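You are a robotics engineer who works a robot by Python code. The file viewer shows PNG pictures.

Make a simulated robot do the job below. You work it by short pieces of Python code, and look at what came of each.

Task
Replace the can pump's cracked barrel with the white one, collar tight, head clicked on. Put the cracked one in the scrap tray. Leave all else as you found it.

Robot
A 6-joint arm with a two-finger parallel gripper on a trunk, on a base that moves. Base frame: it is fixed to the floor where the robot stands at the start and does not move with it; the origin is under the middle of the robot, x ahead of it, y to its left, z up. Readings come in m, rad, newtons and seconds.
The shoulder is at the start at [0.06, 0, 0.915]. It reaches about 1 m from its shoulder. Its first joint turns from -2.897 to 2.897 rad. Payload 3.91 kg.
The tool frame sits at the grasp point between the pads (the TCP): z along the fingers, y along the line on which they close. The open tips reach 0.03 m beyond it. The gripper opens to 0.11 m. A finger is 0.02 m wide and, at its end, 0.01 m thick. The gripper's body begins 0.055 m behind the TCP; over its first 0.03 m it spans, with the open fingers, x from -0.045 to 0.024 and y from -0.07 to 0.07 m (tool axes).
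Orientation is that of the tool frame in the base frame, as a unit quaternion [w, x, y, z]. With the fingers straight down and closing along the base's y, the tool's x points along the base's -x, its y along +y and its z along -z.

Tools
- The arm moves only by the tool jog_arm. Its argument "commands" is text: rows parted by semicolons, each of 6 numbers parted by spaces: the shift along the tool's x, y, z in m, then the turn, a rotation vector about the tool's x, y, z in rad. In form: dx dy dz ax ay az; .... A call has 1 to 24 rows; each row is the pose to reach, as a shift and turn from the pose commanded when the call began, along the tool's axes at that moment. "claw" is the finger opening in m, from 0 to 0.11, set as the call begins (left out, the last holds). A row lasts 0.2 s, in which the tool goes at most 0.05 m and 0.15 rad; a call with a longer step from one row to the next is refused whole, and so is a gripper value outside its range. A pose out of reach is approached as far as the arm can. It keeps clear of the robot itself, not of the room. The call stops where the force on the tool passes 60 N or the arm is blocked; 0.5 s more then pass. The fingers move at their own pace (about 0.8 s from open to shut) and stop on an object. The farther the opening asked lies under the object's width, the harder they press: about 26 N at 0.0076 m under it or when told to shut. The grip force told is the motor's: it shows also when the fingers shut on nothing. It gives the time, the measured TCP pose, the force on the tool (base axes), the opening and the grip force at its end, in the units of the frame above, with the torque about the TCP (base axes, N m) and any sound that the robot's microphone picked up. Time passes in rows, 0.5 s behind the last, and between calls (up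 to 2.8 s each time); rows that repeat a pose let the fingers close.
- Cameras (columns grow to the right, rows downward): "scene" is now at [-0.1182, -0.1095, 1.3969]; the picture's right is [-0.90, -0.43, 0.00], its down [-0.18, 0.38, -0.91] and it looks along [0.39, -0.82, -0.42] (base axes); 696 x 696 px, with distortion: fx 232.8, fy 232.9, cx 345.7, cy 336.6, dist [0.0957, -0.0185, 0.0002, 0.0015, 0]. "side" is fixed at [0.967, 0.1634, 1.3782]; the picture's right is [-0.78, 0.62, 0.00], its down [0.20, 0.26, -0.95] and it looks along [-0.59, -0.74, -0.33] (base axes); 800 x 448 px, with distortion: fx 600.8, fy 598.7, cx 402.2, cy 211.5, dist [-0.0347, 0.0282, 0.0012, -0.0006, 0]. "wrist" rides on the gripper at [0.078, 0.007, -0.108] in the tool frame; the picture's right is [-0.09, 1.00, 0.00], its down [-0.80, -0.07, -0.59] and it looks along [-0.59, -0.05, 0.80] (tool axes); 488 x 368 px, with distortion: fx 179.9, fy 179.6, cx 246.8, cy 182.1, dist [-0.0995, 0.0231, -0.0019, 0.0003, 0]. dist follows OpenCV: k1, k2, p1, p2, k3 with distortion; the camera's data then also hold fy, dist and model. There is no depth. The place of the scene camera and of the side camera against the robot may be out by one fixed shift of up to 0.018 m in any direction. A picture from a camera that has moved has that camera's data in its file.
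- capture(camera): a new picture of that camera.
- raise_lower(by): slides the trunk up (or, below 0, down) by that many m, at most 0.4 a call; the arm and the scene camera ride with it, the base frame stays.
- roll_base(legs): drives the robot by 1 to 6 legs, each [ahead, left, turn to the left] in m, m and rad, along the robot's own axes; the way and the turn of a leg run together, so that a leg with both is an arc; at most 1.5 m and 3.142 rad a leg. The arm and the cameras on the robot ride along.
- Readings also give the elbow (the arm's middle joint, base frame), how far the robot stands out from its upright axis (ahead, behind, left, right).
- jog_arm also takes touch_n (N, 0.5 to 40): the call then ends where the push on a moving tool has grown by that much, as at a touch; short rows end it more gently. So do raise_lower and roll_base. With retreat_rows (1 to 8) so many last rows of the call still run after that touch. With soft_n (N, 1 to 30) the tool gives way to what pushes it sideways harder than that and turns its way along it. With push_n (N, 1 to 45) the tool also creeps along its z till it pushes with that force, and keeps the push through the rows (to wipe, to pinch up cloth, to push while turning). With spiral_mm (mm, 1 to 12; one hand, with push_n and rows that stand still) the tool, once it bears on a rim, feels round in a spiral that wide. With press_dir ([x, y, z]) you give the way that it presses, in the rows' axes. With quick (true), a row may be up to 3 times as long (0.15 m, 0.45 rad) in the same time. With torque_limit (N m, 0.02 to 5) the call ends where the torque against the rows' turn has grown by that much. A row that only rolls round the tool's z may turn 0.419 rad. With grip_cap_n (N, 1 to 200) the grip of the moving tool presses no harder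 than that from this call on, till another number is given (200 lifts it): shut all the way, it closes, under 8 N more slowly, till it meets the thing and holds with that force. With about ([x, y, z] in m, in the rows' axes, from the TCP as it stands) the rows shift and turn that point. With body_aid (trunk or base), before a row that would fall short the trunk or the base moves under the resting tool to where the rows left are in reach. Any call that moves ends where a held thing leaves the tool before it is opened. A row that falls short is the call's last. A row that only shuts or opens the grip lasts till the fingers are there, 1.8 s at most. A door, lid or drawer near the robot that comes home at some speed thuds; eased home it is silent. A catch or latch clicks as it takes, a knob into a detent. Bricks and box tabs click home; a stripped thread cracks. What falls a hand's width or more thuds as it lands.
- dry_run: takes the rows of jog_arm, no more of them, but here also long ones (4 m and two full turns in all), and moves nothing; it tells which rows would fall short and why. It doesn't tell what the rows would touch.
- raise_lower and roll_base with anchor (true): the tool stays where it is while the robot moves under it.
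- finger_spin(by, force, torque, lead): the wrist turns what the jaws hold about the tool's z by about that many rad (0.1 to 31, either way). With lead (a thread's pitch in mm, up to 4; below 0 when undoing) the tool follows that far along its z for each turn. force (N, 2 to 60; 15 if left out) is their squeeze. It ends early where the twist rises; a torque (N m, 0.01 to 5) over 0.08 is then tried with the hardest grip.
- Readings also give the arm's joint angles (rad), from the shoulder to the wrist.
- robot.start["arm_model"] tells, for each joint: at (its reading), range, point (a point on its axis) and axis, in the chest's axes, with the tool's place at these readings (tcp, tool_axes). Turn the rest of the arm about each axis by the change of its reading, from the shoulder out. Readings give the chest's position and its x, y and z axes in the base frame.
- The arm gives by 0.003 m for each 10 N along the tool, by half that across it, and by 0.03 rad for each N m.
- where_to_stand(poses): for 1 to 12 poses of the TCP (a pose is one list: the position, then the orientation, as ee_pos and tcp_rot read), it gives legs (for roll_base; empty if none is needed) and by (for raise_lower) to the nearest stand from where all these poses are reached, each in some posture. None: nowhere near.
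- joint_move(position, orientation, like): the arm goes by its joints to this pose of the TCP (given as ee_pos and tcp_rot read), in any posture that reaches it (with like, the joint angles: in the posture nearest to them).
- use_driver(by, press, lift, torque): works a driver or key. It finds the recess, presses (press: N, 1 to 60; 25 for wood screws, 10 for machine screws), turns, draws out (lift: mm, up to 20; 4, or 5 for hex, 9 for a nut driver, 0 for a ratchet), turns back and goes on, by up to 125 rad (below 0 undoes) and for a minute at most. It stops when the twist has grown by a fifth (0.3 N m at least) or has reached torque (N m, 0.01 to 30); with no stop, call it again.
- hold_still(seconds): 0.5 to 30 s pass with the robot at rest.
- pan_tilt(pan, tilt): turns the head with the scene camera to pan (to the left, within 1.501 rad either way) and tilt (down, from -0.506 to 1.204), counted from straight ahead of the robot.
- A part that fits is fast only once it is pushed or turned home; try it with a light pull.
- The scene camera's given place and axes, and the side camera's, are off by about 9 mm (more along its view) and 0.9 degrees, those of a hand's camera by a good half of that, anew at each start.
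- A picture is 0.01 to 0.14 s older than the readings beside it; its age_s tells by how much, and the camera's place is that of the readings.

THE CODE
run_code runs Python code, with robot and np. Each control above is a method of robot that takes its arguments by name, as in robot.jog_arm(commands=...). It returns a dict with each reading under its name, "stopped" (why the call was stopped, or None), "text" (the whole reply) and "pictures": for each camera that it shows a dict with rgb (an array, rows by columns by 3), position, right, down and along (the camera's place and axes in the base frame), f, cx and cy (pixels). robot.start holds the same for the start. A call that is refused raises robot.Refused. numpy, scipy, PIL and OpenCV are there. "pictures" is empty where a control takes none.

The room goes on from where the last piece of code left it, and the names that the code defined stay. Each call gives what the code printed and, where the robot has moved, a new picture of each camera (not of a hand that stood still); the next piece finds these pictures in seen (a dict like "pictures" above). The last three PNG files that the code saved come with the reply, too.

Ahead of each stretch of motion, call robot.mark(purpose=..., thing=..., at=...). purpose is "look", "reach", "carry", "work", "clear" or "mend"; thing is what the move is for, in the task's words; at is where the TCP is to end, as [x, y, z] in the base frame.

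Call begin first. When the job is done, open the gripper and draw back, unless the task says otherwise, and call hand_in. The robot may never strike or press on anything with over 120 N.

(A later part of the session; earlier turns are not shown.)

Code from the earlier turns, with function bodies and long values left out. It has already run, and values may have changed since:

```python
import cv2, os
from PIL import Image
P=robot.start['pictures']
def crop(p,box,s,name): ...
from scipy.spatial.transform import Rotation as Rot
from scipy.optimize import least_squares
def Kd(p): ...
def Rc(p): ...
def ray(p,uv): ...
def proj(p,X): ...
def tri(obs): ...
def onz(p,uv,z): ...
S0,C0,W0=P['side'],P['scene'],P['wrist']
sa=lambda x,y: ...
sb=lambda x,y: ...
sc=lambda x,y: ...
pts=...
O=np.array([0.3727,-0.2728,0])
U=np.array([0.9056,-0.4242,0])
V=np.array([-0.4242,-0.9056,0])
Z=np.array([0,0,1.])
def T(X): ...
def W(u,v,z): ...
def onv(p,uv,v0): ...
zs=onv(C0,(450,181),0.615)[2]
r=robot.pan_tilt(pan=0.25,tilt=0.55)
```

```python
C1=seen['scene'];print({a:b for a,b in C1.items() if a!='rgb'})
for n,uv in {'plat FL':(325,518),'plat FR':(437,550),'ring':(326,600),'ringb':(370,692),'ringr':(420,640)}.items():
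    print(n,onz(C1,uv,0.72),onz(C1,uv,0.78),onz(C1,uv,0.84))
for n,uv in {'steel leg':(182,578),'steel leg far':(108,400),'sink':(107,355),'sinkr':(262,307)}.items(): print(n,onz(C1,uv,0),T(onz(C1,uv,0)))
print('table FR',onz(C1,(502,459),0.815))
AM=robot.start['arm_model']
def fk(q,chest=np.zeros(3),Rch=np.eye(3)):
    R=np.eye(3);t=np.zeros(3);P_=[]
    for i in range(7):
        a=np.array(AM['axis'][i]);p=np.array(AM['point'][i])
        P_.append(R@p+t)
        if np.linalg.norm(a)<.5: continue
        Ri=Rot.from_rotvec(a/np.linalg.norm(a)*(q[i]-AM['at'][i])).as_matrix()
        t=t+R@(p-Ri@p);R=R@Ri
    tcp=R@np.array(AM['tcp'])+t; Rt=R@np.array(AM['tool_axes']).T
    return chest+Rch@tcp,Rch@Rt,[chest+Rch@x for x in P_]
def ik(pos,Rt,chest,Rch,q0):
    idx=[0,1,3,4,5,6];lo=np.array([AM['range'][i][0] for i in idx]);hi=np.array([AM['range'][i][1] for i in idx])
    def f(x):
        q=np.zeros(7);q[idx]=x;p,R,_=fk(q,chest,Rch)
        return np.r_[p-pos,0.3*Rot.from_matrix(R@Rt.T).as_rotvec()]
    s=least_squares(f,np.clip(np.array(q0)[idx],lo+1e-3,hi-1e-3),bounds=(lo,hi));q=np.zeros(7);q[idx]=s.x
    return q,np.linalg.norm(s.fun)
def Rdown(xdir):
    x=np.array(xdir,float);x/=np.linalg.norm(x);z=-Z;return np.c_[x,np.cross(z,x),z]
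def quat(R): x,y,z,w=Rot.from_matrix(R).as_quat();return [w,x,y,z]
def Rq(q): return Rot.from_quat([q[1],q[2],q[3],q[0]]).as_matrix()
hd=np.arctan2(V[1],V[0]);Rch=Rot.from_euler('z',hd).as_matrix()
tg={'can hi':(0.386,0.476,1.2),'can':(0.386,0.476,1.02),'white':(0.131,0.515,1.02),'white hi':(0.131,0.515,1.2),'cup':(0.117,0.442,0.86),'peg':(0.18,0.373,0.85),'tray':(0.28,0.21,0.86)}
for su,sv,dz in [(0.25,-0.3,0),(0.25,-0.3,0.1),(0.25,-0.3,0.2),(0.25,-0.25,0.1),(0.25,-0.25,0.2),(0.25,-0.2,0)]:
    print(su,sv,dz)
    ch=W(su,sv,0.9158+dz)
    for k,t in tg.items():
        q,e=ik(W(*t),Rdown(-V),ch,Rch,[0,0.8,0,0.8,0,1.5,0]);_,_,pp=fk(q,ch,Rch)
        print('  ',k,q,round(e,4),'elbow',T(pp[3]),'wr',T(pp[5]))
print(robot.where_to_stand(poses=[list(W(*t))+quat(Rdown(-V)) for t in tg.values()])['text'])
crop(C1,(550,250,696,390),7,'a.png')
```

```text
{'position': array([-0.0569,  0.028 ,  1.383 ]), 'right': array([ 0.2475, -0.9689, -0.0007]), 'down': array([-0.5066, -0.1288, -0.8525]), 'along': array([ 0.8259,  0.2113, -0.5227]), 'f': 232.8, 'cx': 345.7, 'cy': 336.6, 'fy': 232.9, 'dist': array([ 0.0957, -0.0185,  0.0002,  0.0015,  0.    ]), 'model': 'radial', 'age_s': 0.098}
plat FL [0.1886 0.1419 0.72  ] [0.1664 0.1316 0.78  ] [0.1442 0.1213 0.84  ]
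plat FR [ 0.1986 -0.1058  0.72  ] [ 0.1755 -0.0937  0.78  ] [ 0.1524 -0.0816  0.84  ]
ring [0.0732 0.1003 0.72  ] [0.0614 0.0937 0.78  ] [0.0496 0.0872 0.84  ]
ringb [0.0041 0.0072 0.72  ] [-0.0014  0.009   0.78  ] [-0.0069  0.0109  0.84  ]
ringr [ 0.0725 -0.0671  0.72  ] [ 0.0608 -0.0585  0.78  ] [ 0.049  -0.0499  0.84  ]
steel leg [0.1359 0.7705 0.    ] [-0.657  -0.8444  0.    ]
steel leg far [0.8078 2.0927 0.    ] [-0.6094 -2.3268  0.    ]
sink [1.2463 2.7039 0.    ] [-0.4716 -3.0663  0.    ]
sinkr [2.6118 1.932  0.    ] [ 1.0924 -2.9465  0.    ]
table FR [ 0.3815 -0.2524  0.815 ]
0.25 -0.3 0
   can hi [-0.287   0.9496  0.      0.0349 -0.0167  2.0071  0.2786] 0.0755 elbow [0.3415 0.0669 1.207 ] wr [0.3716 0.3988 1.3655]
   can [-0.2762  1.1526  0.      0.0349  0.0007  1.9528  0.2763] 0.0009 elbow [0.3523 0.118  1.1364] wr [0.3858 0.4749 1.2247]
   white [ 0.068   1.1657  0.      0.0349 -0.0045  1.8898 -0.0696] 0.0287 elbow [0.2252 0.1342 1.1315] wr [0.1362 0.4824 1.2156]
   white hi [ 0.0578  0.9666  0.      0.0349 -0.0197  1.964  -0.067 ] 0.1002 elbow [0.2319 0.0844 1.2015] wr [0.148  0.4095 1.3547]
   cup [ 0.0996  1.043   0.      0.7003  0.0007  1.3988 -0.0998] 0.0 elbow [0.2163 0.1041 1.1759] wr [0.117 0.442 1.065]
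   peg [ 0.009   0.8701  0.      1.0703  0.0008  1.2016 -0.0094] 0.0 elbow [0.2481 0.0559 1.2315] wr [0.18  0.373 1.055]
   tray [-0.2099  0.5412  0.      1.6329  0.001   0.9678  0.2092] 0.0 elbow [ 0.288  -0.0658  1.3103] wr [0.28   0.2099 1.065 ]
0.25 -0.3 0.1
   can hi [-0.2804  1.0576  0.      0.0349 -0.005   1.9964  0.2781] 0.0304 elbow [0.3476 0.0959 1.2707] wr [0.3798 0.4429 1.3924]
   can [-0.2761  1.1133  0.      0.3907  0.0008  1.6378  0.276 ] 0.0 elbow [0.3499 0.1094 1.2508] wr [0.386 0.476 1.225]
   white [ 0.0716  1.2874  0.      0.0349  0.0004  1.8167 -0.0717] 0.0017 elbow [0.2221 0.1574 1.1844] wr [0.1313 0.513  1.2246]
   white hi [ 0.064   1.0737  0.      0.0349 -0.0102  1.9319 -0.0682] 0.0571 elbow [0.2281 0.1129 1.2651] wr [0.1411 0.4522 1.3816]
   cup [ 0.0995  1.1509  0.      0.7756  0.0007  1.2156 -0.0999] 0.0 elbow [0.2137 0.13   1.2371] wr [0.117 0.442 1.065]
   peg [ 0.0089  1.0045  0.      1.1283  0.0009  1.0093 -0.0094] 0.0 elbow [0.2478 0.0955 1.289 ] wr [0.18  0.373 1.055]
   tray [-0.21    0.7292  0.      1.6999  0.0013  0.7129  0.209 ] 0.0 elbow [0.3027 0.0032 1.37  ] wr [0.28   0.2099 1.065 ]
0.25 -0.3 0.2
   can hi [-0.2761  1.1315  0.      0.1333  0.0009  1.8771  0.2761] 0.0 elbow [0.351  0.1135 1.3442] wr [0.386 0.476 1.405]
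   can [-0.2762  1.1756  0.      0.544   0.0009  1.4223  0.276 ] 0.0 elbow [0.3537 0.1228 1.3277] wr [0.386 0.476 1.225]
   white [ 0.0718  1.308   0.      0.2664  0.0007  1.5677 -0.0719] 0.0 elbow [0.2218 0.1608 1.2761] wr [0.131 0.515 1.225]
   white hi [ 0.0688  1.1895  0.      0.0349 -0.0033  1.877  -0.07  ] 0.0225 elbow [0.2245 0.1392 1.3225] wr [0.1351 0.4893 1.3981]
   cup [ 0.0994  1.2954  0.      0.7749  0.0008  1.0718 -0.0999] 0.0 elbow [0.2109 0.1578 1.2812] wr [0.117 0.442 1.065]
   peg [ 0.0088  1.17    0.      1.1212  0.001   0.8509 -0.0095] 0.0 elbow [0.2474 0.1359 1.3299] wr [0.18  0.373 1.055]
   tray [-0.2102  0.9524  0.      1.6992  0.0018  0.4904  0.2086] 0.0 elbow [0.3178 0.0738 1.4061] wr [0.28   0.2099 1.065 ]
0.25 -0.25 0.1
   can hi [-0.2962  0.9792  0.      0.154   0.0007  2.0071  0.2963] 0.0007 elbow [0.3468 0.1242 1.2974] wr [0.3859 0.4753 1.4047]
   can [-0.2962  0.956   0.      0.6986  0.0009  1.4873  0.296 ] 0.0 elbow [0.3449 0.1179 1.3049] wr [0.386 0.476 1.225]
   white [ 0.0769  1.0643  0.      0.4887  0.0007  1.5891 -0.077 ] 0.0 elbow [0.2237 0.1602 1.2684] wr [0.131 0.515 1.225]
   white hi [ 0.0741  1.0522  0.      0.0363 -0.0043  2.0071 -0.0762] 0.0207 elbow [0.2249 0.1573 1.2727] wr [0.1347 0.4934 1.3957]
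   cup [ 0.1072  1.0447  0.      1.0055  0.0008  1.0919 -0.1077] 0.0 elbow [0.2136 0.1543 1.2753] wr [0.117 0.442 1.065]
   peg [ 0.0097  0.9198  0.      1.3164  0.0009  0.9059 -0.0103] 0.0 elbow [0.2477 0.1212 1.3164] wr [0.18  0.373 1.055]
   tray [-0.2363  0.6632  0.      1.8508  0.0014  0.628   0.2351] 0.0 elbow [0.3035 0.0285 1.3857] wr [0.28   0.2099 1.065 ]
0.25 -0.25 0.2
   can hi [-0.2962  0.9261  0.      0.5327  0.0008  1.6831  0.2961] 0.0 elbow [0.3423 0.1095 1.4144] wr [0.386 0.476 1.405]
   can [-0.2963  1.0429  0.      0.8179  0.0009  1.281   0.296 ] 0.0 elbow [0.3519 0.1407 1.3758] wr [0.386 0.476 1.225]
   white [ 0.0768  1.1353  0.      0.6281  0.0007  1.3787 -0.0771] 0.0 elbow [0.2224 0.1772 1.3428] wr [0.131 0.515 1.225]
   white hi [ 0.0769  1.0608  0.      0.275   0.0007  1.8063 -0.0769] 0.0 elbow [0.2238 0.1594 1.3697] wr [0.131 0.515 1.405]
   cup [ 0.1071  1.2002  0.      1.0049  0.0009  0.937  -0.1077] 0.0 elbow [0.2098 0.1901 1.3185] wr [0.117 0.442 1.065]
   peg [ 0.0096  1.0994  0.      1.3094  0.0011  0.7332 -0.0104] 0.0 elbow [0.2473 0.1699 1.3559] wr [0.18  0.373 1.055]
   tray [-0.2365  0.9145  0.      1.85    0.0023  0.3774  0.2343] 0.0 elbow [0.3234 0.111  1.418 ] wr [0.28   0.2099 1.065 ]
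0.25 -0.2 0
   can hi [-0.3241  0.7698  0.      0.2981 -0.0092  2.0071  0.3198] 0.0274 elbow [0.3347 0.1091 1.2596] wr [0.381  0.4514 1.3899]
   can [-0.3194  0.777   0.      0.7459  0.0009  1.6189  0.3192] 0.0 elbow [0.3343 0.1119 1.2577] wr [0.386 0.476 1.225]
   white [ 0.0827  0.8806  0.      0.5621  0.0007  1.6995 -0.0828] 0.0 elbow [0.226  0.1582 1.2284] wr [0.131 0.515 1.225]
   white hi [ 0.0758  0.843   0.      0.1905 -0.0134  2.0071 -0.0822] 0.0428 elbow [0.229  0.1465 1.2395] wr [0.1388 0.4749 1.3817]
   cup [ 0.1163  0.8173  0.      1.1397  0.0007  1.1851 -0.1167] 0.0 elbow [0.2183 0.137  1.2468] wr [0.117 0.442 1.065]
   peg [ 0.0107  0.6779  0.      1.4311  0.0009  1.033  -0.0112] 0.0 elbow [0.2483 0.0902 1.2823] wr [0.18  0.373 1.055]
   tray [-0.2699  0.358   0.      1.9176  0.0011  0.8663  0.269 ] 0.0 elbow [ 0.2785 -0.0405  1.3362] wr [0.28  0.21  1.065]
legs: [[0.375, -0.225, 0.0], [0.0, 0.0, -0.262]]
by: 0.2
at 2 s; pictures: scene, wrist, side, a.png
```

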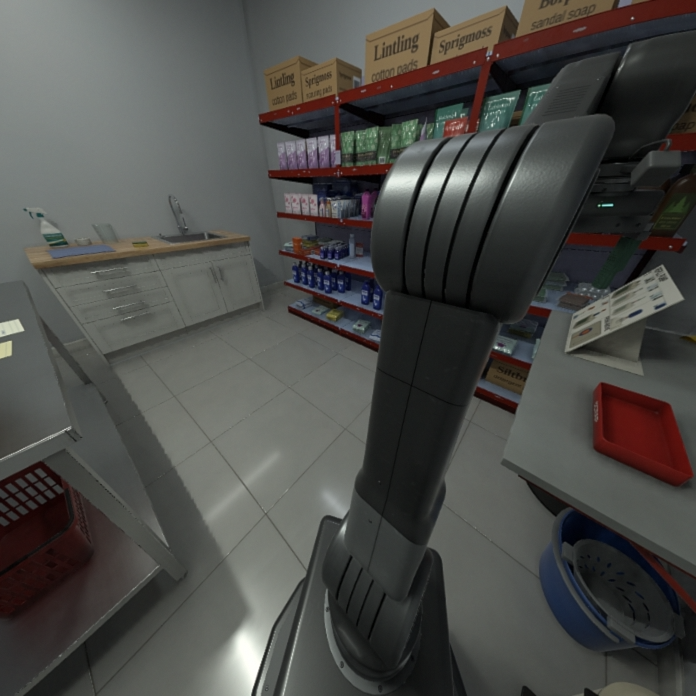

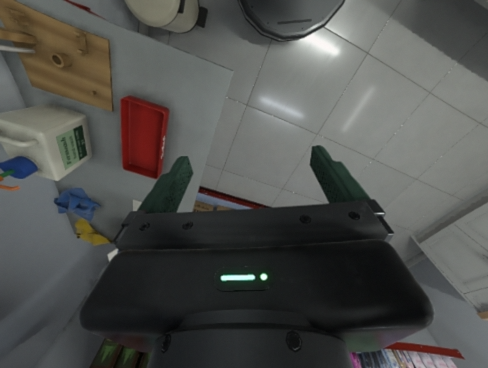

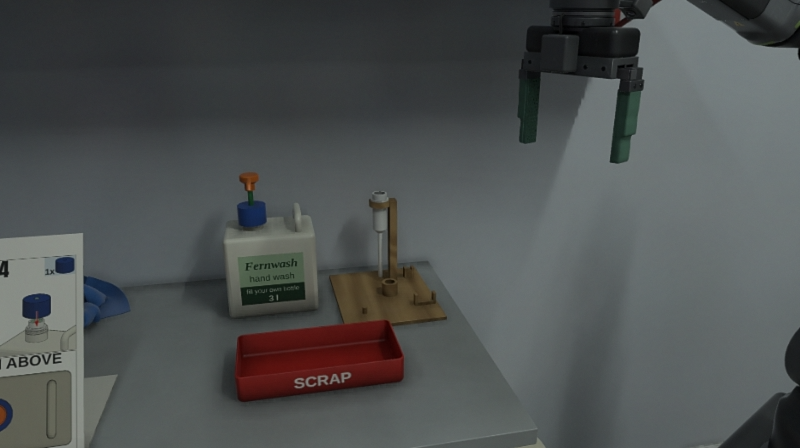

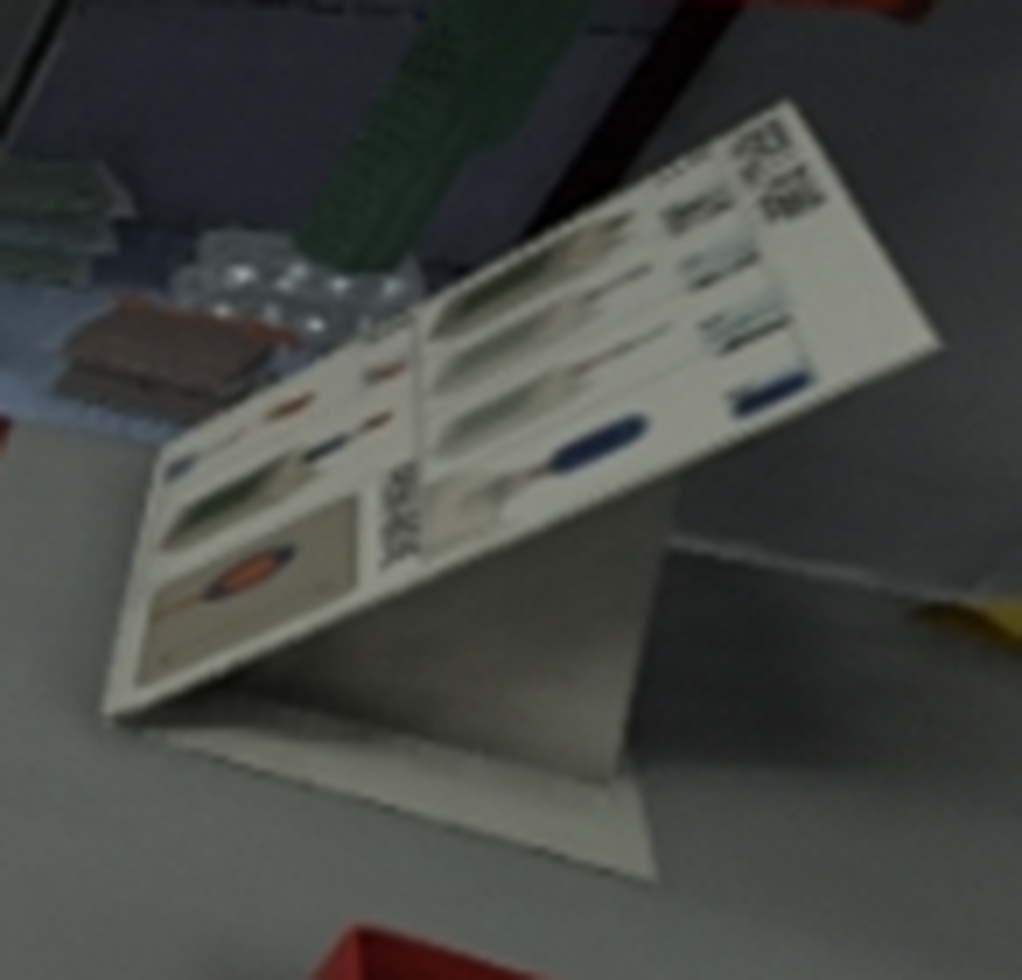

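```python
q0=robot.start['joint angles'];ch0=np.array(robot.start['chest position'])
tcp,Rt,pp=fk(q0,ch0);print(tcp,pp)
def dist_ray(p,uv,X):
    o,v=ray(p,uv);d=X-o;return np.linalg.norm(d-v*(d@v))
print('elbow',proj(C1,pp[3]),[dist_ray(C1,uv,pp[3]) for uv in [(450,136),(372,230)]])
print('wrist',proj(C1,pp[5]),[dist_ray(C1,uv,pp[5]) for uv in [(660,37),(640,42),(680,33)]])
print('tcp in C1',proj(C1,tcp),'S0',proj(S0,tcp),proj(S0,pp[1]),proj(S0,pp[0]))
for uv in [(270,630),(305,578),(252,696),(467,696)]: print(onz(C1,uv,0.3),onz(C1,uv,0.5))
hd=np.arctan2(U[1],U[0]);Rch=Rot.from_euler('z',hd).as_matrix()
for su,sv,dz in [(0.1,-0.18,0.1),(0.1,-0.18,0.15),(0.12,-0.18,0.17),(0.12,-0.2,0.17)]:
    print(su,sv,dz)
    ch=W(su,sv,0.9158+dz)
    for k,t in tg.items():
        q,e=ik(W(*t),Rdown(-V),ch,Rch,[1.5,0.8,0,0.8,0,1.5,0]);_,_,pp=fk(q,ch,Rch)
        print('  ',k,q,round(e,4),'elbow',T(pp[3]),'wr',T(pp[5]))
print('FR from wrist',T(onz(W0,sc(934,285),0.815)),T(onz(W0,sc(775,840),0.815)))
print('FR from side',T(onz(S0,(538,431),0.815)))
print('FR from C0',T(onz(C0,(185,497),0.815)),T(onz(C0,(155,345),0.815)))
crop(C1,(220,480,520,696),4,'a.png')
```

```text
[ 0.4063 -0.2336  1.2487] [array([ 0.0603, -0.0003,  0.7359]), array([ 0.0602, -0.0002,  0.9159]), array([ 0.091 , -0.0144,  1.0404]), array([ 0.1191, -0.0274,  1.344 ]), array([ 0.2328, -0.0805,  1.3483]), array([ 0.4056, -0.2328,  1.4537]), array([ 0.4059, -0.2331,  1.3837])]
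elbow [[499.4965 259.6147]] [np.float64(0.0746227552974732), np.float64(0.08284152038106367)]
wrist [[678.6063 100.509 ]] [np.float64(0.06732188738528035), np.float64(0.07635441904718408), np.float64(0.060271959370726214)]
tcp in C1 [[577.6307 282.2192]] S0 [[575.848  129.1547]] [[852.3781 368.3615]] [[821.9567 474.8055]]
[0.0663 0.2823 0.3   ] [0.0436 0.2354 0.5   ]
[0.1821 0.2262 0.3   ] [0.1379 0.1896 0.5   ]
[-0.0334  0.2735  0.3   ] [-0.0378  0.2281  0.5   ]
[ 0.0985 -0.2359  0.3   ] [ 0.0698 -0.1872  0.5   ]
0.1 -0.18 0.1
   can hi [ 1.1434  1.0097  0.      0.1057 -0.0025  2.0071  0.4261] 0.0086 elbow [0.2994 0.1265 1.2873] wr [0.3831 0.4675 1.4011]
   can [ 1.1448  0.9978  0.      0.6191 -0.0001  1.5254  0.4259] 0.0 elbow [0.2977 0.1237 1.2913] wr [0.386 0.476 1.225]
   white [ 1.5181  1.0026  0.      0.6096 -0.0003  1.53    0.0526] 0.0 elbow [0.1772 0.1544 1.2897] wr [0.131 0.515 1.225]
   white hi [ 1.5165  1.013   0.      0.1002 -0.003   2.0071  0.0528] 0.0095 elbow [0.1779 0.1572 1.2862] wr [0.1314 0.5051 1.4007]
   cup [ 1.5346  1.0016  0.      1.0993 -0.0004  1.0413  0.0363] 0.0 elbow [0.1717 0.1544 1.29  ] wr [0.117 0.442 1.065]
   peg [ 1.4162  0.8977  0.      1.3662 -0.0003  0.8784  0.1548] 0.0 elbow [0.2065 0.1207 1.3233] wr [0.18  0.373 1.055]
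   tray [ 1.1117  0.6727  0.      1.8298 -0.0001  0.6399  0.459 ] 0.0 elbow [0.2609 0.0244 1.3836] wr [0.28  0.21  1.065]
0.1 -0.18 0.15
   can hi [ 1.1447  0.9956  0.      0.2637 -0.0001  1.883   0.4259] 0.0 elbow [0.2974 0.1231 1.3421] wr [0.386 0.476 1.405]
   can [ 1.1448  1.0323  0.      0.6933 -0.0001  1.4168  0.4259] 0.0 elbow [0.3015 0.1321 1.3297] wr [0.386 0.476 1.225]
   white [ 1.5181  1.0367  0.      0.6842 -0.0003  1.4213  0.0526] 0.0 elbow [0.1777 0.1635 1.3281] wr [0.131 0.515 1.225]
   white hi [ 1.518   1.0032  0.      0.2487 -0.0004  1.8903  0.0525] 0.0 elbow [0.1772 0.1546 1.3395] wr [0.131 0.515 1.405]
   cup [ 1.5346  1.0787  0.      1.1071 -0.0004  0.9564  0.0363] 0.0 elbow [0.1724 0.1745 1.3134] wr [0.117 0.442 1.065]
   peg [ 1.4162  0.9867  0.      1.3707 -0.0004  0.7849  0.1548] 0.0 elbow [0.2105 0.1465 1.345 ] wr [0.18  0.373 1.055]
   tray [ 1.1118  0.7931  0.      1.8386 -0.0001  0.5106  0.4591] 0.0 elbow [0.2797 0.0625 1.4035] wr [0.28  0.21  1.065]
0.12 -0.18 0.17
   can hi [ 1.1713  0.9585  0.      0.3902 -0.0001  1.7937  0.3993] 0.0 elbow [0.3052 0.117  1.3742] wr [0.386 0.476 1.405]
   can [ 1.1714  1.0332  0.      0.7494 -0.0001  1.3597  0.3993] 0.0 elbow [0.3132 0.136  1.3493] wr [0.386 0.476 1.225]
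   white [ 1.547   1.0568  0.      0.7015 -0.0004  1.3838  0.0238] 0.0 elbow [0.1879 0.1691 1.3411] wr [0.131 0.515 1.225]
   white hi [ 1.5468  0.9947  0.      0.3207 -0.0004  1.8267  0.0237] 0.0 elbow [0.1875 0.1526 1.3623] wr [0.131 0.515 1.405]
   cup [ 1.5668  1.1143  0.      1.0989 -0.0004  0.929   0.0041] 0.0 elbow [0.181  0.1833 1.3206] wr [0.117 0.442 1.065]
   peg [ 1.4522  1.0235  0.      1.3693 -0.0004  0.7494  0.1188] 0.0 elbow [0.2199 0.1582 1.3526] wr [0.18  0.373 1.055]
   tray [ 1.157   0.8386  0.      1.8532 -0.0002  0.4505  0.4139] 0.0 elbow [0.2946 0.0815 1.4108] wr [0.28  0.21  1.065]
0.12 -0.2 0.17
   can hi [ 1.1824  1.0407  0.      0.2317 -0.0001  1.8699  0.3882] 0.0 elbow [0.3105 0.1193 1.3467] wr [0.386 0.476 1.405]
   can [ 1.1825  1.0848  0.      0.6453 -0.0001  1.4122  0.3882] 0.0 elbow [0.3147 0.1297 1.3312] wr [0.386 0.476 1.225]
   white [ 1.5476  1.1135  0.      0.5868 -0.0004  1.4419  0.0231] 0.0 elbow [0.188  0.163  1.3209] wr [0.131 0.515 1.225]
   white hi [ 1.5475  1.0943  0.      0.125  -0.0004  1.923   0.023 ] 0.0 elbow [0.1879 0.1585 1.3278] wr [0.131 0.515 1.405]
   cup [ 1.5669  1.1491  0.      1.0157 -0.0004  0.9774  0.004 ] 0.0 elbow [0.181  0.1713 1.3078] wr [0.117 0.442 1.065]
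   peg [ 1.4564  1.0511  0.      1.2977 -0.0004  0.7935  0.1146] 0.0 elbow [0.2193 0.1455 1.3431] wr [0.18  0.373 1.055]
   tray [ 1.1763  0.8555  0.      1.795  -0.0002  0.4918  0.3946] 0.0 elbow [0.2917 0.0687 1.4059] wr [0.28  0.21  1.065]
FR from wrist [-0.0111 -0.0028  0.815 ] [0.5356 0.0028 0.815 ]
FR from side [ 0.0096 -0.0185  0.815 ]
FR from C0 [0.009  0.0068 0.815 ] [1.0173 0.021  0.815 ]
at 2 s; pictures: a.png
```

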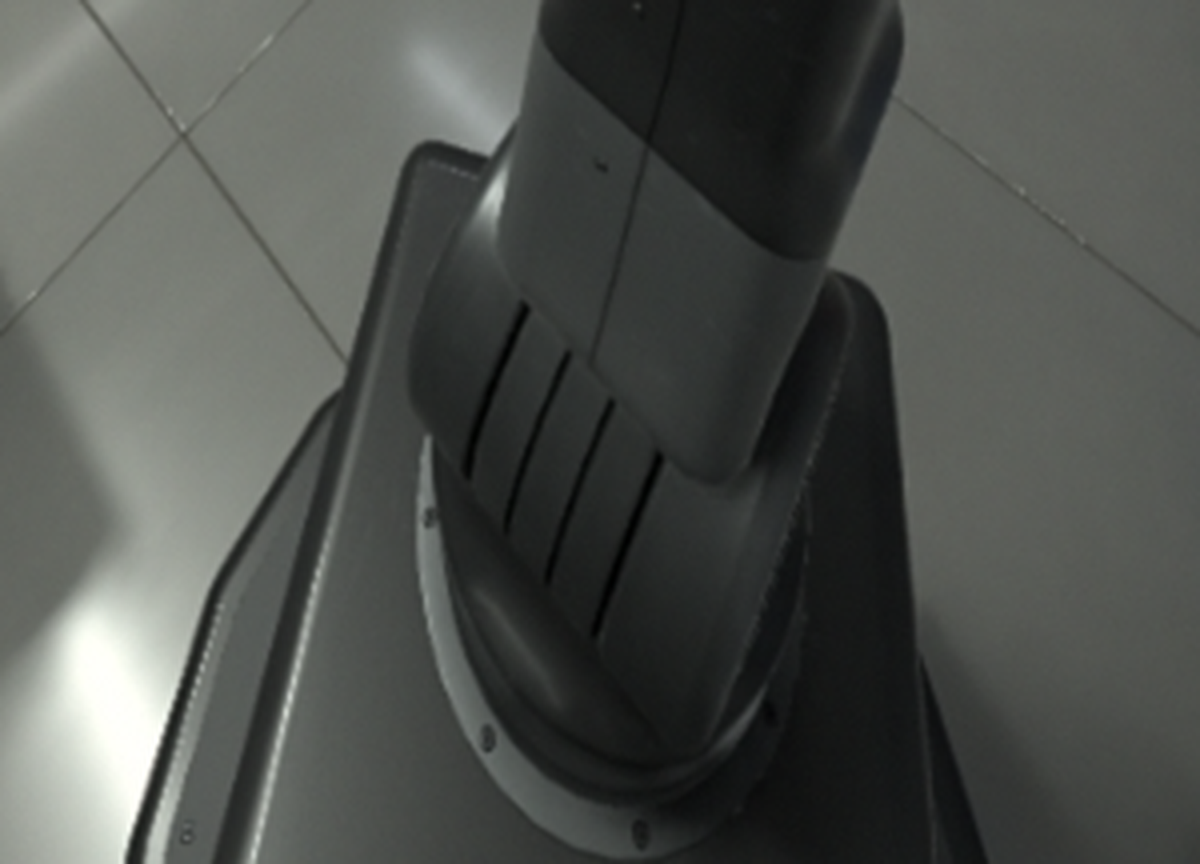

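```python
robot.mark(purpose="reach",thing="the can pump",at=list(W(0.52,0.05,1.247)))
r=robot.roll_base(legs=[[0.576,-0.02,-0.441]])
print(r['text'])
x,y,h=r['robot x, y, heading'];print(T([x,y,0]),h-hd)
r=robot.pan_tilt(pan=-0.9,tilt=0.6)
```

```text
clock: 5.5
ee_pos: [0.8193, -0.5443, 1.2477]
tcp_rot: [0.002, 0.231, 0.973, -0.001]
ft_force: [0.8, -0.5, 0.5]
moment: [-0.02, 0.01, -0.02]
opening: 0.11
gripper_force: 0.1
joint angles: [0.435, 0.267, 0.0, 0.859, 0.0, 2.011, -0.436]
elbow: [0.6557, -0.2308, 1.3411]
trunk travel left (down, up): [-0.33, 0.21]
robot x, y, heading: [0.5607, -0.1551, -0.467]
stands out: [0.487, 0.28, 0.28, 0.304]
chest position: [0.5609, -0.1536, 0.9152]
chest axes: [[0.8937, -0.4488, -0.0006], [0.4488, 0.8937, 0.0006], [0.0003, -0.0008, 1.0]]
head pan, tilt: [0.25, 0.55]
[ 0.1203 -0.1863  0.    ] -0.028935070084827152
at 7 s; pictures: scene, wrist, side
```

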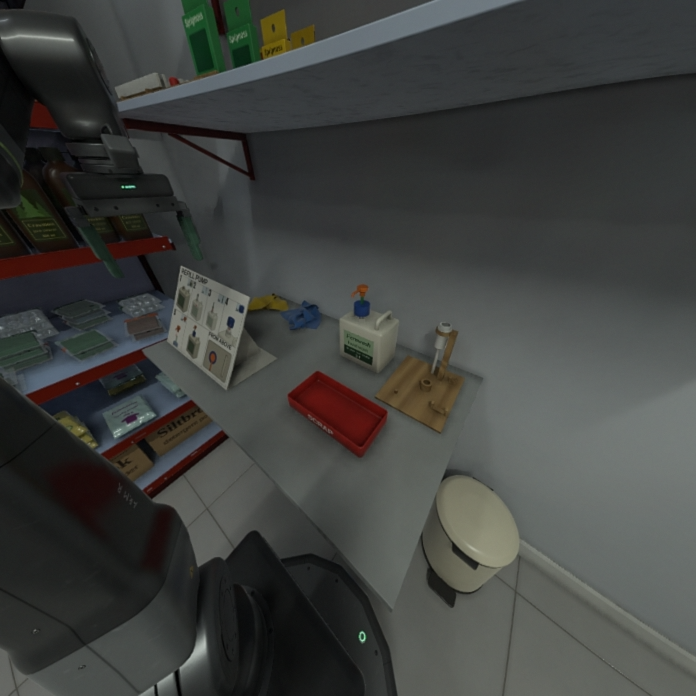

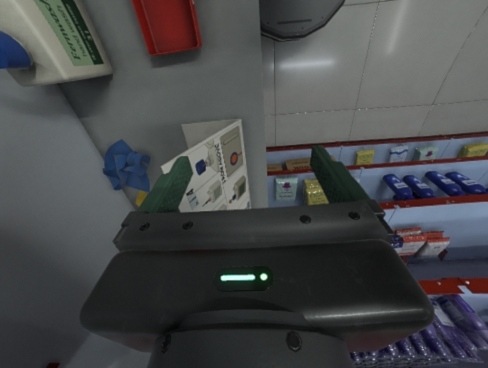

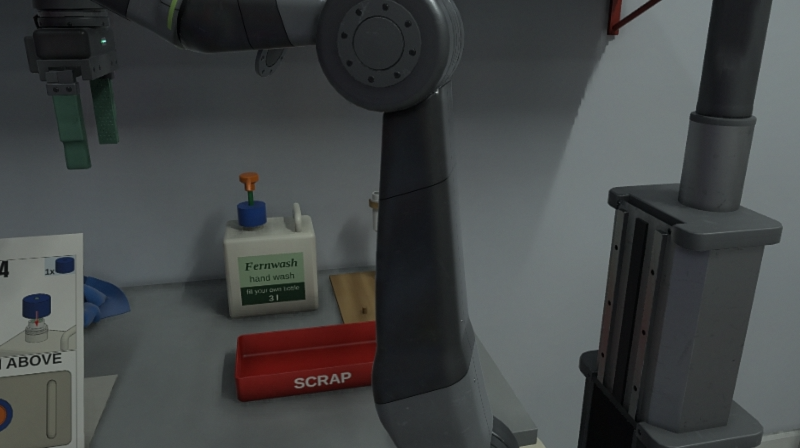

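```python
def cap(cam,n=6):
    ps=[robot.capture(camera=cam) for _ in range(n)]
    global last
    last=ps[-1]
    p=dict(ps[-1]['pictures'][cam]); p['rgbf']=np.mean([q['pictures'][cam]['rgb'].astype(np.float32) for q in ps],0); p['rgb']=np.clip(p['rgbf']+.5,0,255).astype(np.uint8)
    return p
C2=cap('scene');W2=cap('wrist');S2=cap('side')
print(last['text'],last.keys())
def zoom(p,box,s,name,gain=1.6,gam=1.0,marks=None,grid=True):
    x0,y0,x1,y1=box
    im=p.get('rgbf',p['rgb']).astype(np.float32)[y0:y1,x0:x1]
    im=cv2.resize(im,None,fx=s,fy=s,interpolation=cv2.INTER_CUBIC)
    im=np.ascontiguousarray((np.clip(im*gain/255,0,1)**gam*255).astype(np.uint8))
    if grid:
        st=10 if s>=5 else 20
        for x in range((x0//st+1)*st,x1,st):
            X=int((x-x0+.5)*s);cv2.line(im,(X,0),(X,8),(255,255,0),1);cv2.putText(im,str(x),(X-12,20),0,0.38,(255,255,0),1)
        for y in range((y0//st+1)*st,y1,st):
            Y=int((y-y0+.5)*s);cv2.line(im,(0,Y),(8,Y),(255,255,0),1);cv2.putText(im,str(y),(10,Y+4),0,0.38,(255,255,0),1)
    if marks is not None:
        for m in marks: cv2.circle(im,(int(round((m[0]-x0+.5)*s-.5)),int(round((m[1]-y0+.5)*s-.5))),1,(255,0,255),-1)
    if name: Image.fromarray(im).save(name)
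    return im
zoom(C2,(155,255,285,400),8,'a.png',1.4)
src=np.float32([[180,265.5],[250,297],[226,389],[167,341]]);dst=np.float32([[0,0],[1200,0],[1200,860],[0,860]])
im=cv2.warpPerspective(C2['rgbf'],cv2.getPerspectiveTransform(src,dst),(1200,860),flags=cv2.INTER_CUBIC)
Image.fromarray(np.clip(im*1.7,0,255).astype(np.uint8)).save('b.png')
zoom(C2,(330,275,490,440),7,'c.png',1.6)
```

```text
taken dict_keys(['stopped', 'text', 'taken', 'pictures'])
at 7 s; pictures: a.png, b.png, c.png
```

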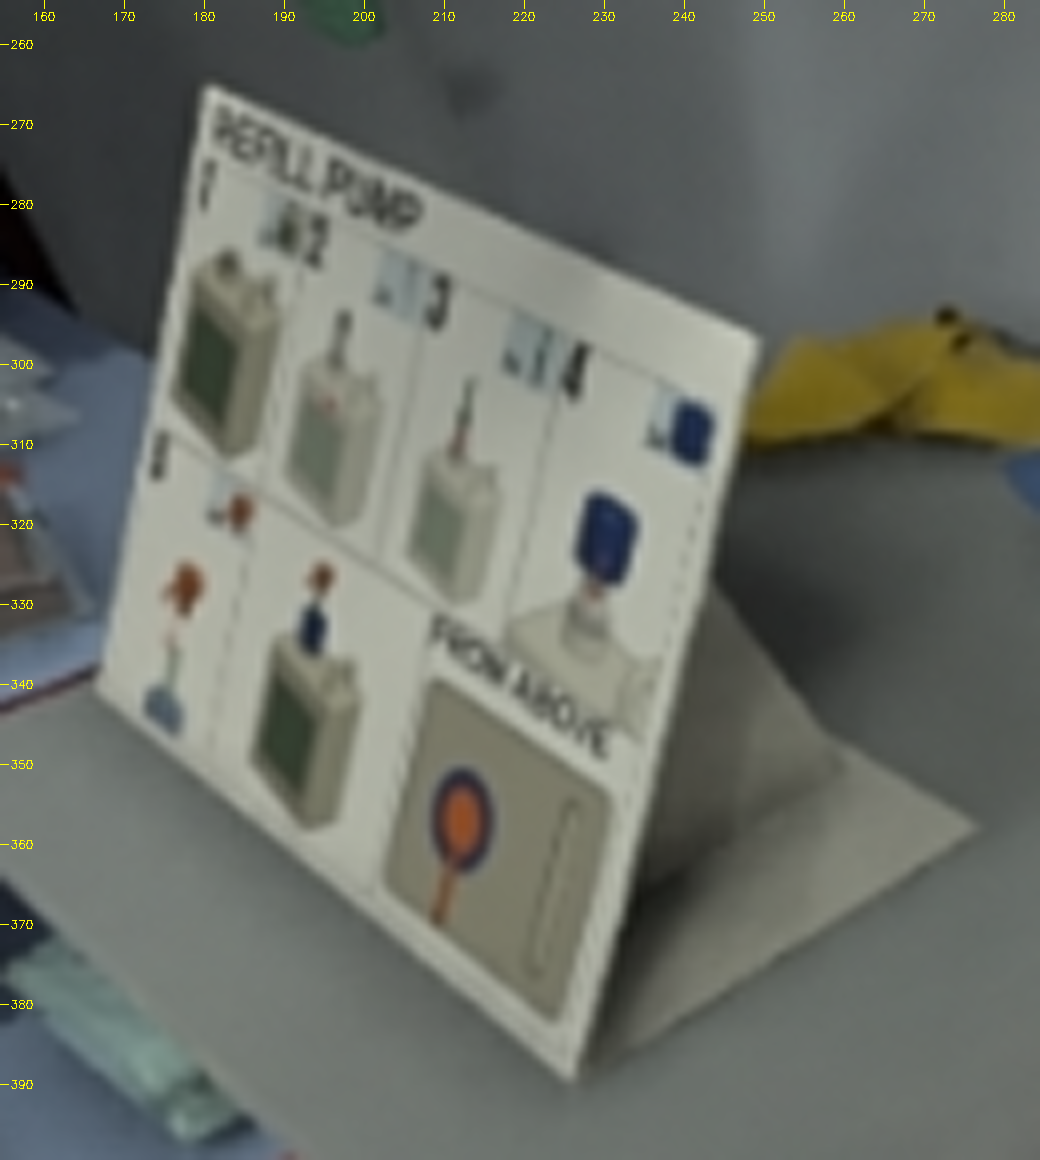

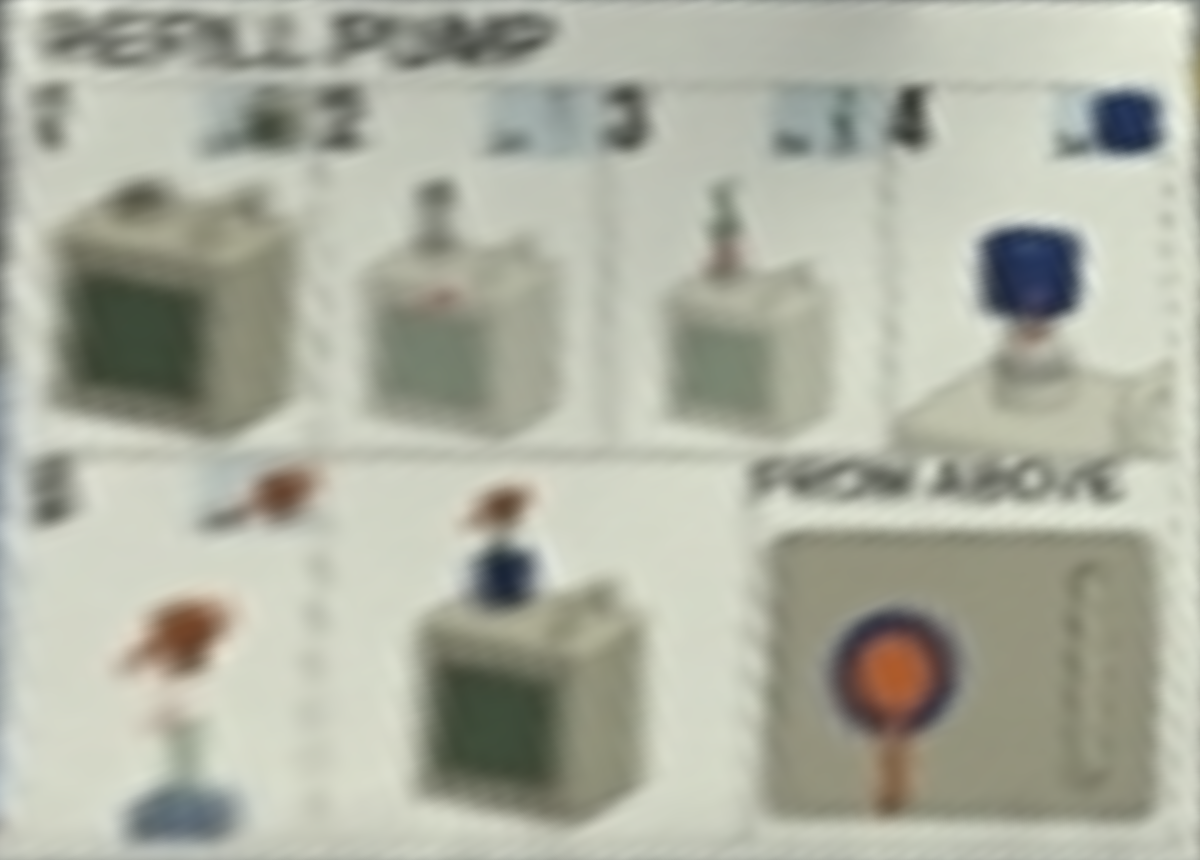

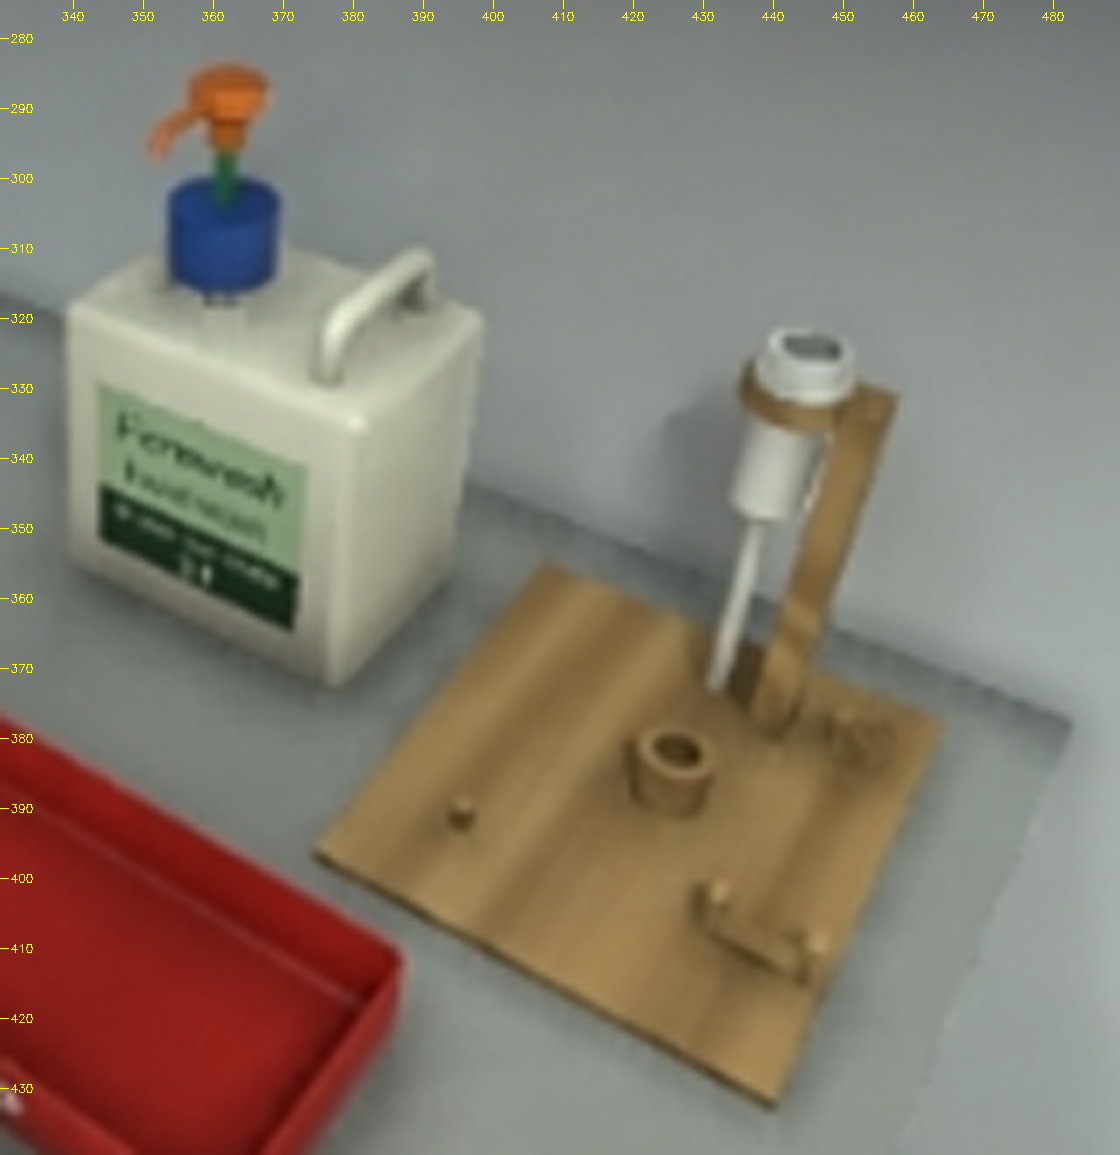

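```python
print({a:b for a,b in C2.items() if a not in('rgb','rgbf')})
for uv in [(257,530),(300,585),(360,670)]: print([T(onz(C2,uv,z)) for z in (0.66,0.73)])
print('table edge',T(onz(C2,(391,608),0.815)),T(onz(C2,(143,349),0.815)),T(onz(C2,(483,378),0.815)))
for uv in [(250,132),(450,104),(690,73)]: print('shelf back',T(onv(C2,uv,0.612)))
for uv in [(120,109),(300,65),(500,12)]: print('shelf front',T(onz(C2,uv,1.478)))
zoom(S2,(215,160,335,325),7,'a.png',1.8)
zoom(W2,(110,130,390,260),4,'b.png',1.8)
```

```text
{'position': array([ 0.4316, -0.1888,  1.377 ]), 'right': array([-0.9791, -0.2033,  0.    ]), 'down': array([-0.1152,  0.5547, -0.824 ]), 'along': array([ 0.1676, -0.8068, -0.5665]), 'f': 232.8, 'cx': 345.7, 'cy': 336.6, 'fy': 232.9, 'dist': array([ 0.0957, -0.0185,  0.0002,  0.0015,  0.    ]), 'model': 'radial', 'age_s': 0.096}
[array([ 0.3233, -0.0488,  0.66  ]), array([ 0.2935, -0.0539,  0.73  ])]
[array([ 0.1759, -0.0487,  0.66  ]), array([ 0.1605, -0.0538,  0.73  ])]
[array([ 0.0235, -0.0544,  0.66  ]), array([ 0.0229, -0.0589,  0.73  ])]
table edge [0.0132 0.0076 0.815 ] [1.0701 0.0294 0.815 ] [0.0012 0.6317 0.815 ]
shelf back [0.982  0.612  1.4777]
shelf back [0.2741 0.612  1.4823]
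shelf back [-0.062   0.612   1.4751]
shelf front [0.938  0.2257 1.478 ]
shelf front [0.3366 0.2282 1.478 ]
shelf front [0.1149 0.2441 1.478 ]
at 7 s; pictures: a.png, b.png
```

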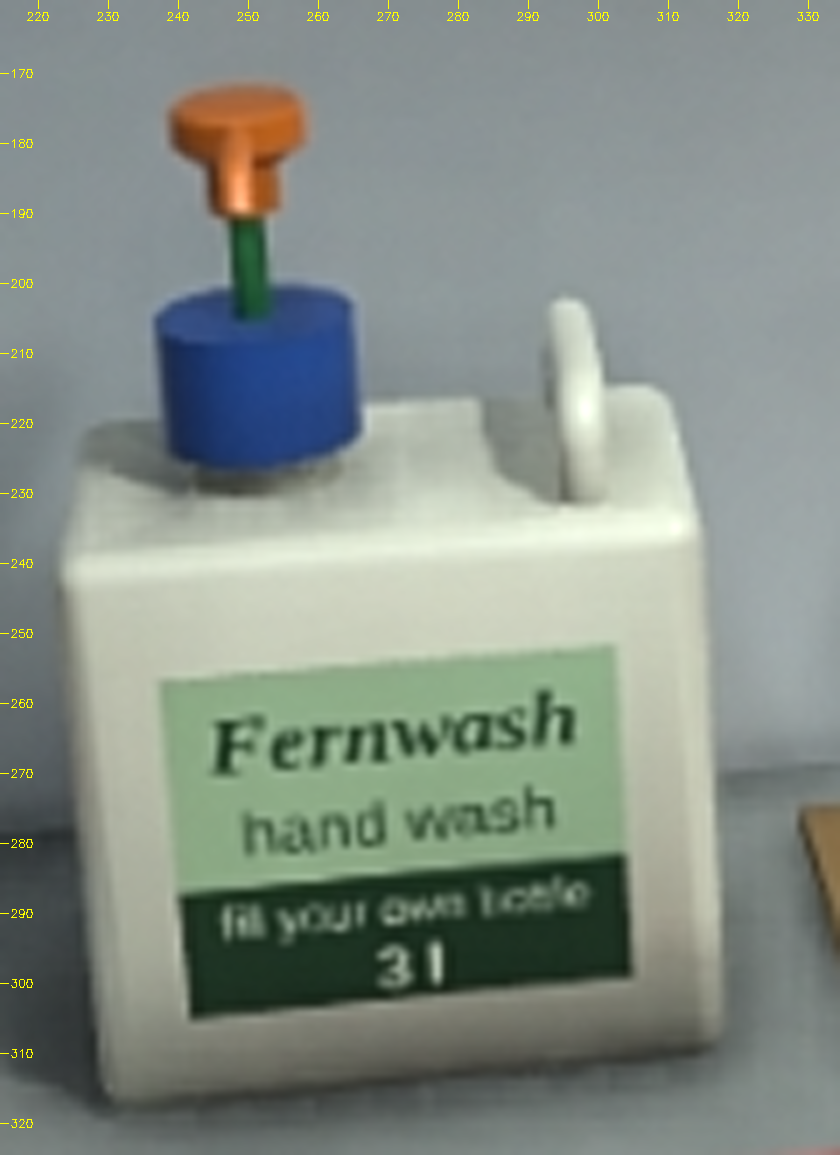

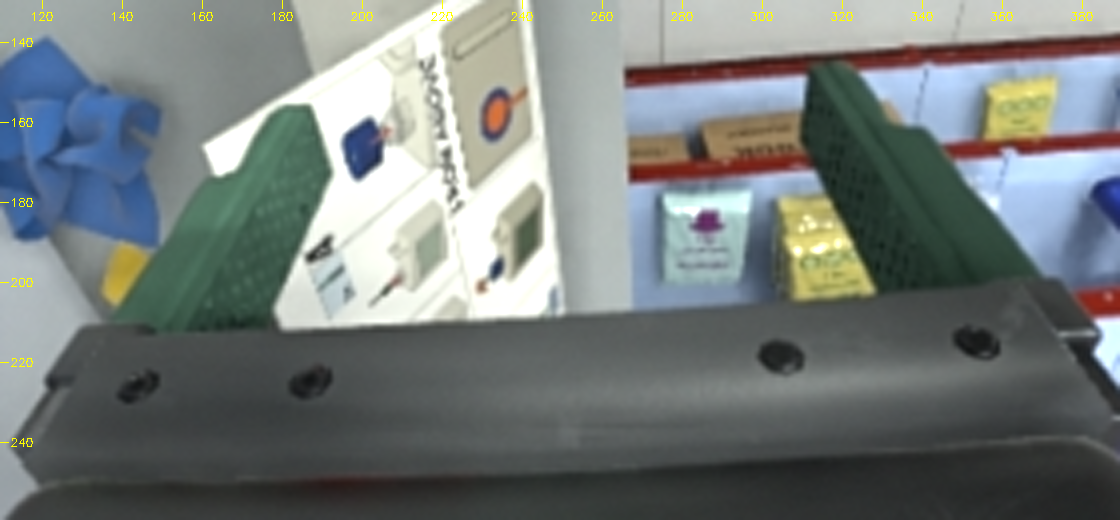

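```python
robot.mark(purpose="reach",thing="the pump head",at=list(W(0.386,0.476,1.1)))
r=robot.raise_lower(by=0.12,anchor=True);print(r['text'])
cur=r
from scipy.interpolate import BSpline
from scipy.spatial.transform import Slerp
def pose(r=None):
    r=r or cur; return np.array(r['ee_pos'],float),Rq(r['tcp_rot'])
def Ryaw(a=0,tilt=0):
    # a: turn about vertical from 'camera to the front'; tilt: fingers lean away from the robot
    R=Rdown(-V); R=Rot.from_rotvec(Z*a).as_matrix()@R
    return R@Rot.from_rotvec([0,-tilt,0]).as_matrix()
def rows_of(ps,p0=None,R0=None):
    if p0 is None: p0,R0=pose()
    return '; '.join(' '.join('%.5f'%x for x in np.r_[R0.T@(p-p0),Rot.from_matrix(R0.T@R).as_rotvec()]) for p,R in ps)
def plan(wps,step=0.035,rstep=0.12,blend=0.03,ease=True,start=None):
    p0,R0=start or pose(); Ps=[p0]+[np.array(w[0],float) for w in wps]; Rs=[R0]+[w[1] for w in wps]
    seg=[max(np.linalg.norm(Ps[i+1]-Ps[i])/step,Rot.from_matrix(Rs[i].T@Rs[i+1]).magnitude()/rstep,1e-6) for i in range(len(wps))]
    s=np.r_[0,np.cumsum(seg)];sl=Slerp(s,Rot.from_matrix(Rs));Ps=np.array(Ps)
    lin=lambda t:np.array([np.interp(t,s,Ps[:,k]) for k in range(3)])
    def at(t):
        for i in range(1,len(s)-1):
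            b=min(blend/step,seg[i-1]/2,seg[i]/2)
            if abs(t-s[i])<b:
                a=(t-s[i]+b)/(2*b);return (1-a)**2*lin(s[i]-b)+2*a*(1-a)*Ps[i]+a*a*lin(s[i]+b)
        return lin(t)
    L=s[-1]
    if ease and L>1:
        n=int(np.ceil(L+1));w=np.ones(n);w[0]=w[-1]=.5
    else: w=np.ones(int(np.ceil(L)))
    ts=np.minimum(np.cumsum(w)/w.sum()*L,L)
    return [(at(t),sl(t).as_matrix()) for t in ts]
SH=dict(z=1.475,v=0.205)
def shelf_gap(X):
    t=T(X);dv=max(SH['v']-t[1],0);dz=max(SH['z']-t[2],0,t[2]-SH['z']-0.025);return np.hypot(dv,dz)
def check(ps,verbose=False):
    ch=np.array(cur['chest position']);Rch=np.array(cur['chest axes']).T;q=np.array(cur['joint angles']);g=9;em=0
    for p,R in ps:
        q,e=ik(p,R,ch,Rch,q);_,_,pp=fk(q,ch,Rch)
        gs=[shelf_gap(pp[3])-0.075,min(shelf_gap(pp[4]*(1-a)+pp[5]*a) for a in np.linspace(0,1,8))-0.06,shelf_gap(pp[5])-0.068]
        g=min(g,*gs);em=max(em,e)
        if verbose: print(T(p),q,np.array(gs),round(e,4))
    print('rows',len(ps),'shelf gap',round(g,3),'ik err',round(em,4),'q end',q)
def show(r):
    p,R=pose(r)
    print('t',r['clock'],'stopped',r['stopped'],'uvz',T(p),'rot',Rot.from_matrix(R@Ryaw().T).as_rotvec()@np.c_[U,V,Z],'F',np.array(r['ft_force'])@np.c_[U,V,Z],'M',np.array(r['moment'])@np.c_[U,V,Z],'open',r['opening'],r['gripper_force'],'trunk',r['trunk travel left (down, up)'],'q7',r['joint angles'][6])
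    known=('clock','ee_pos','tcp_rot','ft_force','moment','opening','gripper_force','joint angles','elbow','trunk travel','robot x','stands out','chest ','head pan')
    for l in r['text'].split('\n'):
        if not l.startswith(known): print('   >>',l)
def run(ps,**kw):
    global cur
    cur=robot.jog_arm(commands=rows_of(ps),**kw);show(cur);return cur
p0,R0=pose();print(T(p0),Ryaw(0,0.5)[:,2]@np.c_[U,V,Z])
a0=Rot.from_matrix(R0@Ryaw().T).as_rotvec()[2];print(a0)
ps=plan([(W(0.48,0.10,1.15),Ryaw(a0*0.72)),(W(0.386,0.43,1.15),Ryaw(0))],step=0.04,rstep=0.135,blend=0.05)
check(ps,True)
print(robot.dry_run(commands=rows_of(ps))['text'])
C3=cap('scene',3)
```

```text
clock: 9.7
ee_pos: [0.8191, -0.5449, 1.2461]
tcp_rot: [0.002, 0.231, 0.973, -0.001]
ft_force: [0.5, 0.2, -0.9]
moment: [0.01, 0.0, 0.02]
opening: 0.11
gripper_force: 0.0
joint angles: [0.435, 0.227, 0.0, 1.243, 0.0, 1.669, -0.435]
elbow: [0.6451, -0.2174, 1.4652]
trunk travel left (down, up): [-0.45, 0.09]
robot x, y, heading: [0.5608, -0.1552, -0.467]
stands out: [0.478, 0.28, 0.28, 0.304]
chest position: [0.5604, -0.1531, 1.0345]
chest axes: [[0.8937, -0.4488, -0.0004], [0.4488, 0.8937, 0.0006], [0.0001, -0.0007, 1.0]]
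head pan, tilt: [-0.901, 0.602]
[0.5197 0.0571 1.2461] [-0.      0.4794 -0.8776]
1.5426691180083656
[0.5136 0.0636 1.2314] [ 0.4591  0.2314  0.      1.2791  0.0008  1.6274 -0.3922] [0.2937 0.0868 0.0788] 0.0
[0.5014 0.0768 1.2019] [ 0.5012  0.2367  0.      1.3548  0.0005  1.5477 -0.3018] [0.2908 0.0853 0.0773] 0.0
[0.4893 0.0913 1.1739] [ 0.5464  0.2504  0.      1.4175  0.0003  1.4727 -0.2145] [0.2856 0.089  0.081 ] 0.0
[0.4777 0.1142 1.1562] [ 0.6076  0.2783  0.      1.4351  0.0001  1.4283 -0.1446] [0.2756 0.0856 0.0776] 0.0
[0.4667 0.1468 1.15  ] [ 0.6834  0.3193  0.      1.4025  0.0001  1.4199 -0.0932] [0.2602 0.0734 0.0654] 0.0
[0.4559 0.1846 1.15  ] [ 0.7616  0.3703  0.      1.3371  0.0001  1.4342 -0.0443] [0.2403 0.0617 0.0537] 0.0
[0.4452 0.2223 1.15  ] [0.8327 0.4262 0.     1.262  0.0001 1.4534 0.0116] [0.218  0.0569 0.052 ] 0.0
[0.4344 0.2601 1.15  ] [0.8972 0.4867 0.     1.1767 0.0001 1.4783 0.0742] [0.1942 0.0541 0.052 ] 0.0
[0.4237 0.2979 1.15  ] [0.9555 0.5519 0.     1.0803 0.0001 1.5095 0.143 ] [0.1695 0.054  0.052 ] 0.0
[0.4129 0.3356 1.15  ] [1.0083 0.6223 0.     0.9711 0.0001 1.5482 0.2173] [0.1451 0.0571 0.052 ] 0.0
[0.4022 0.3734 1.15  ] [1.0559 0.699  0.     0.8466 0.     1.596  0.2967] [0.1227 0.06   0.052 ] 0.0
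[0.3914 0.4111 1.15  ] [1.0991 0.7843 0.     0.7016 0.     1.6557 0.3807] [0.1053 0.06   0.052 ] 0.0
[0.386 0.43  1.15 ] [1.1192 0.8315 0.     0.6186 0.     1.6916 0.4241] [0.1   0.06  0.052] 0.0
rows 13 shelf gap 0.052 ik err 0.0 q end [1.1192 0.8315 0.     0.6186 0.     1.6916 0.4241]
every row is in reach
at 10 s; pictures: scene, wrist, side
```

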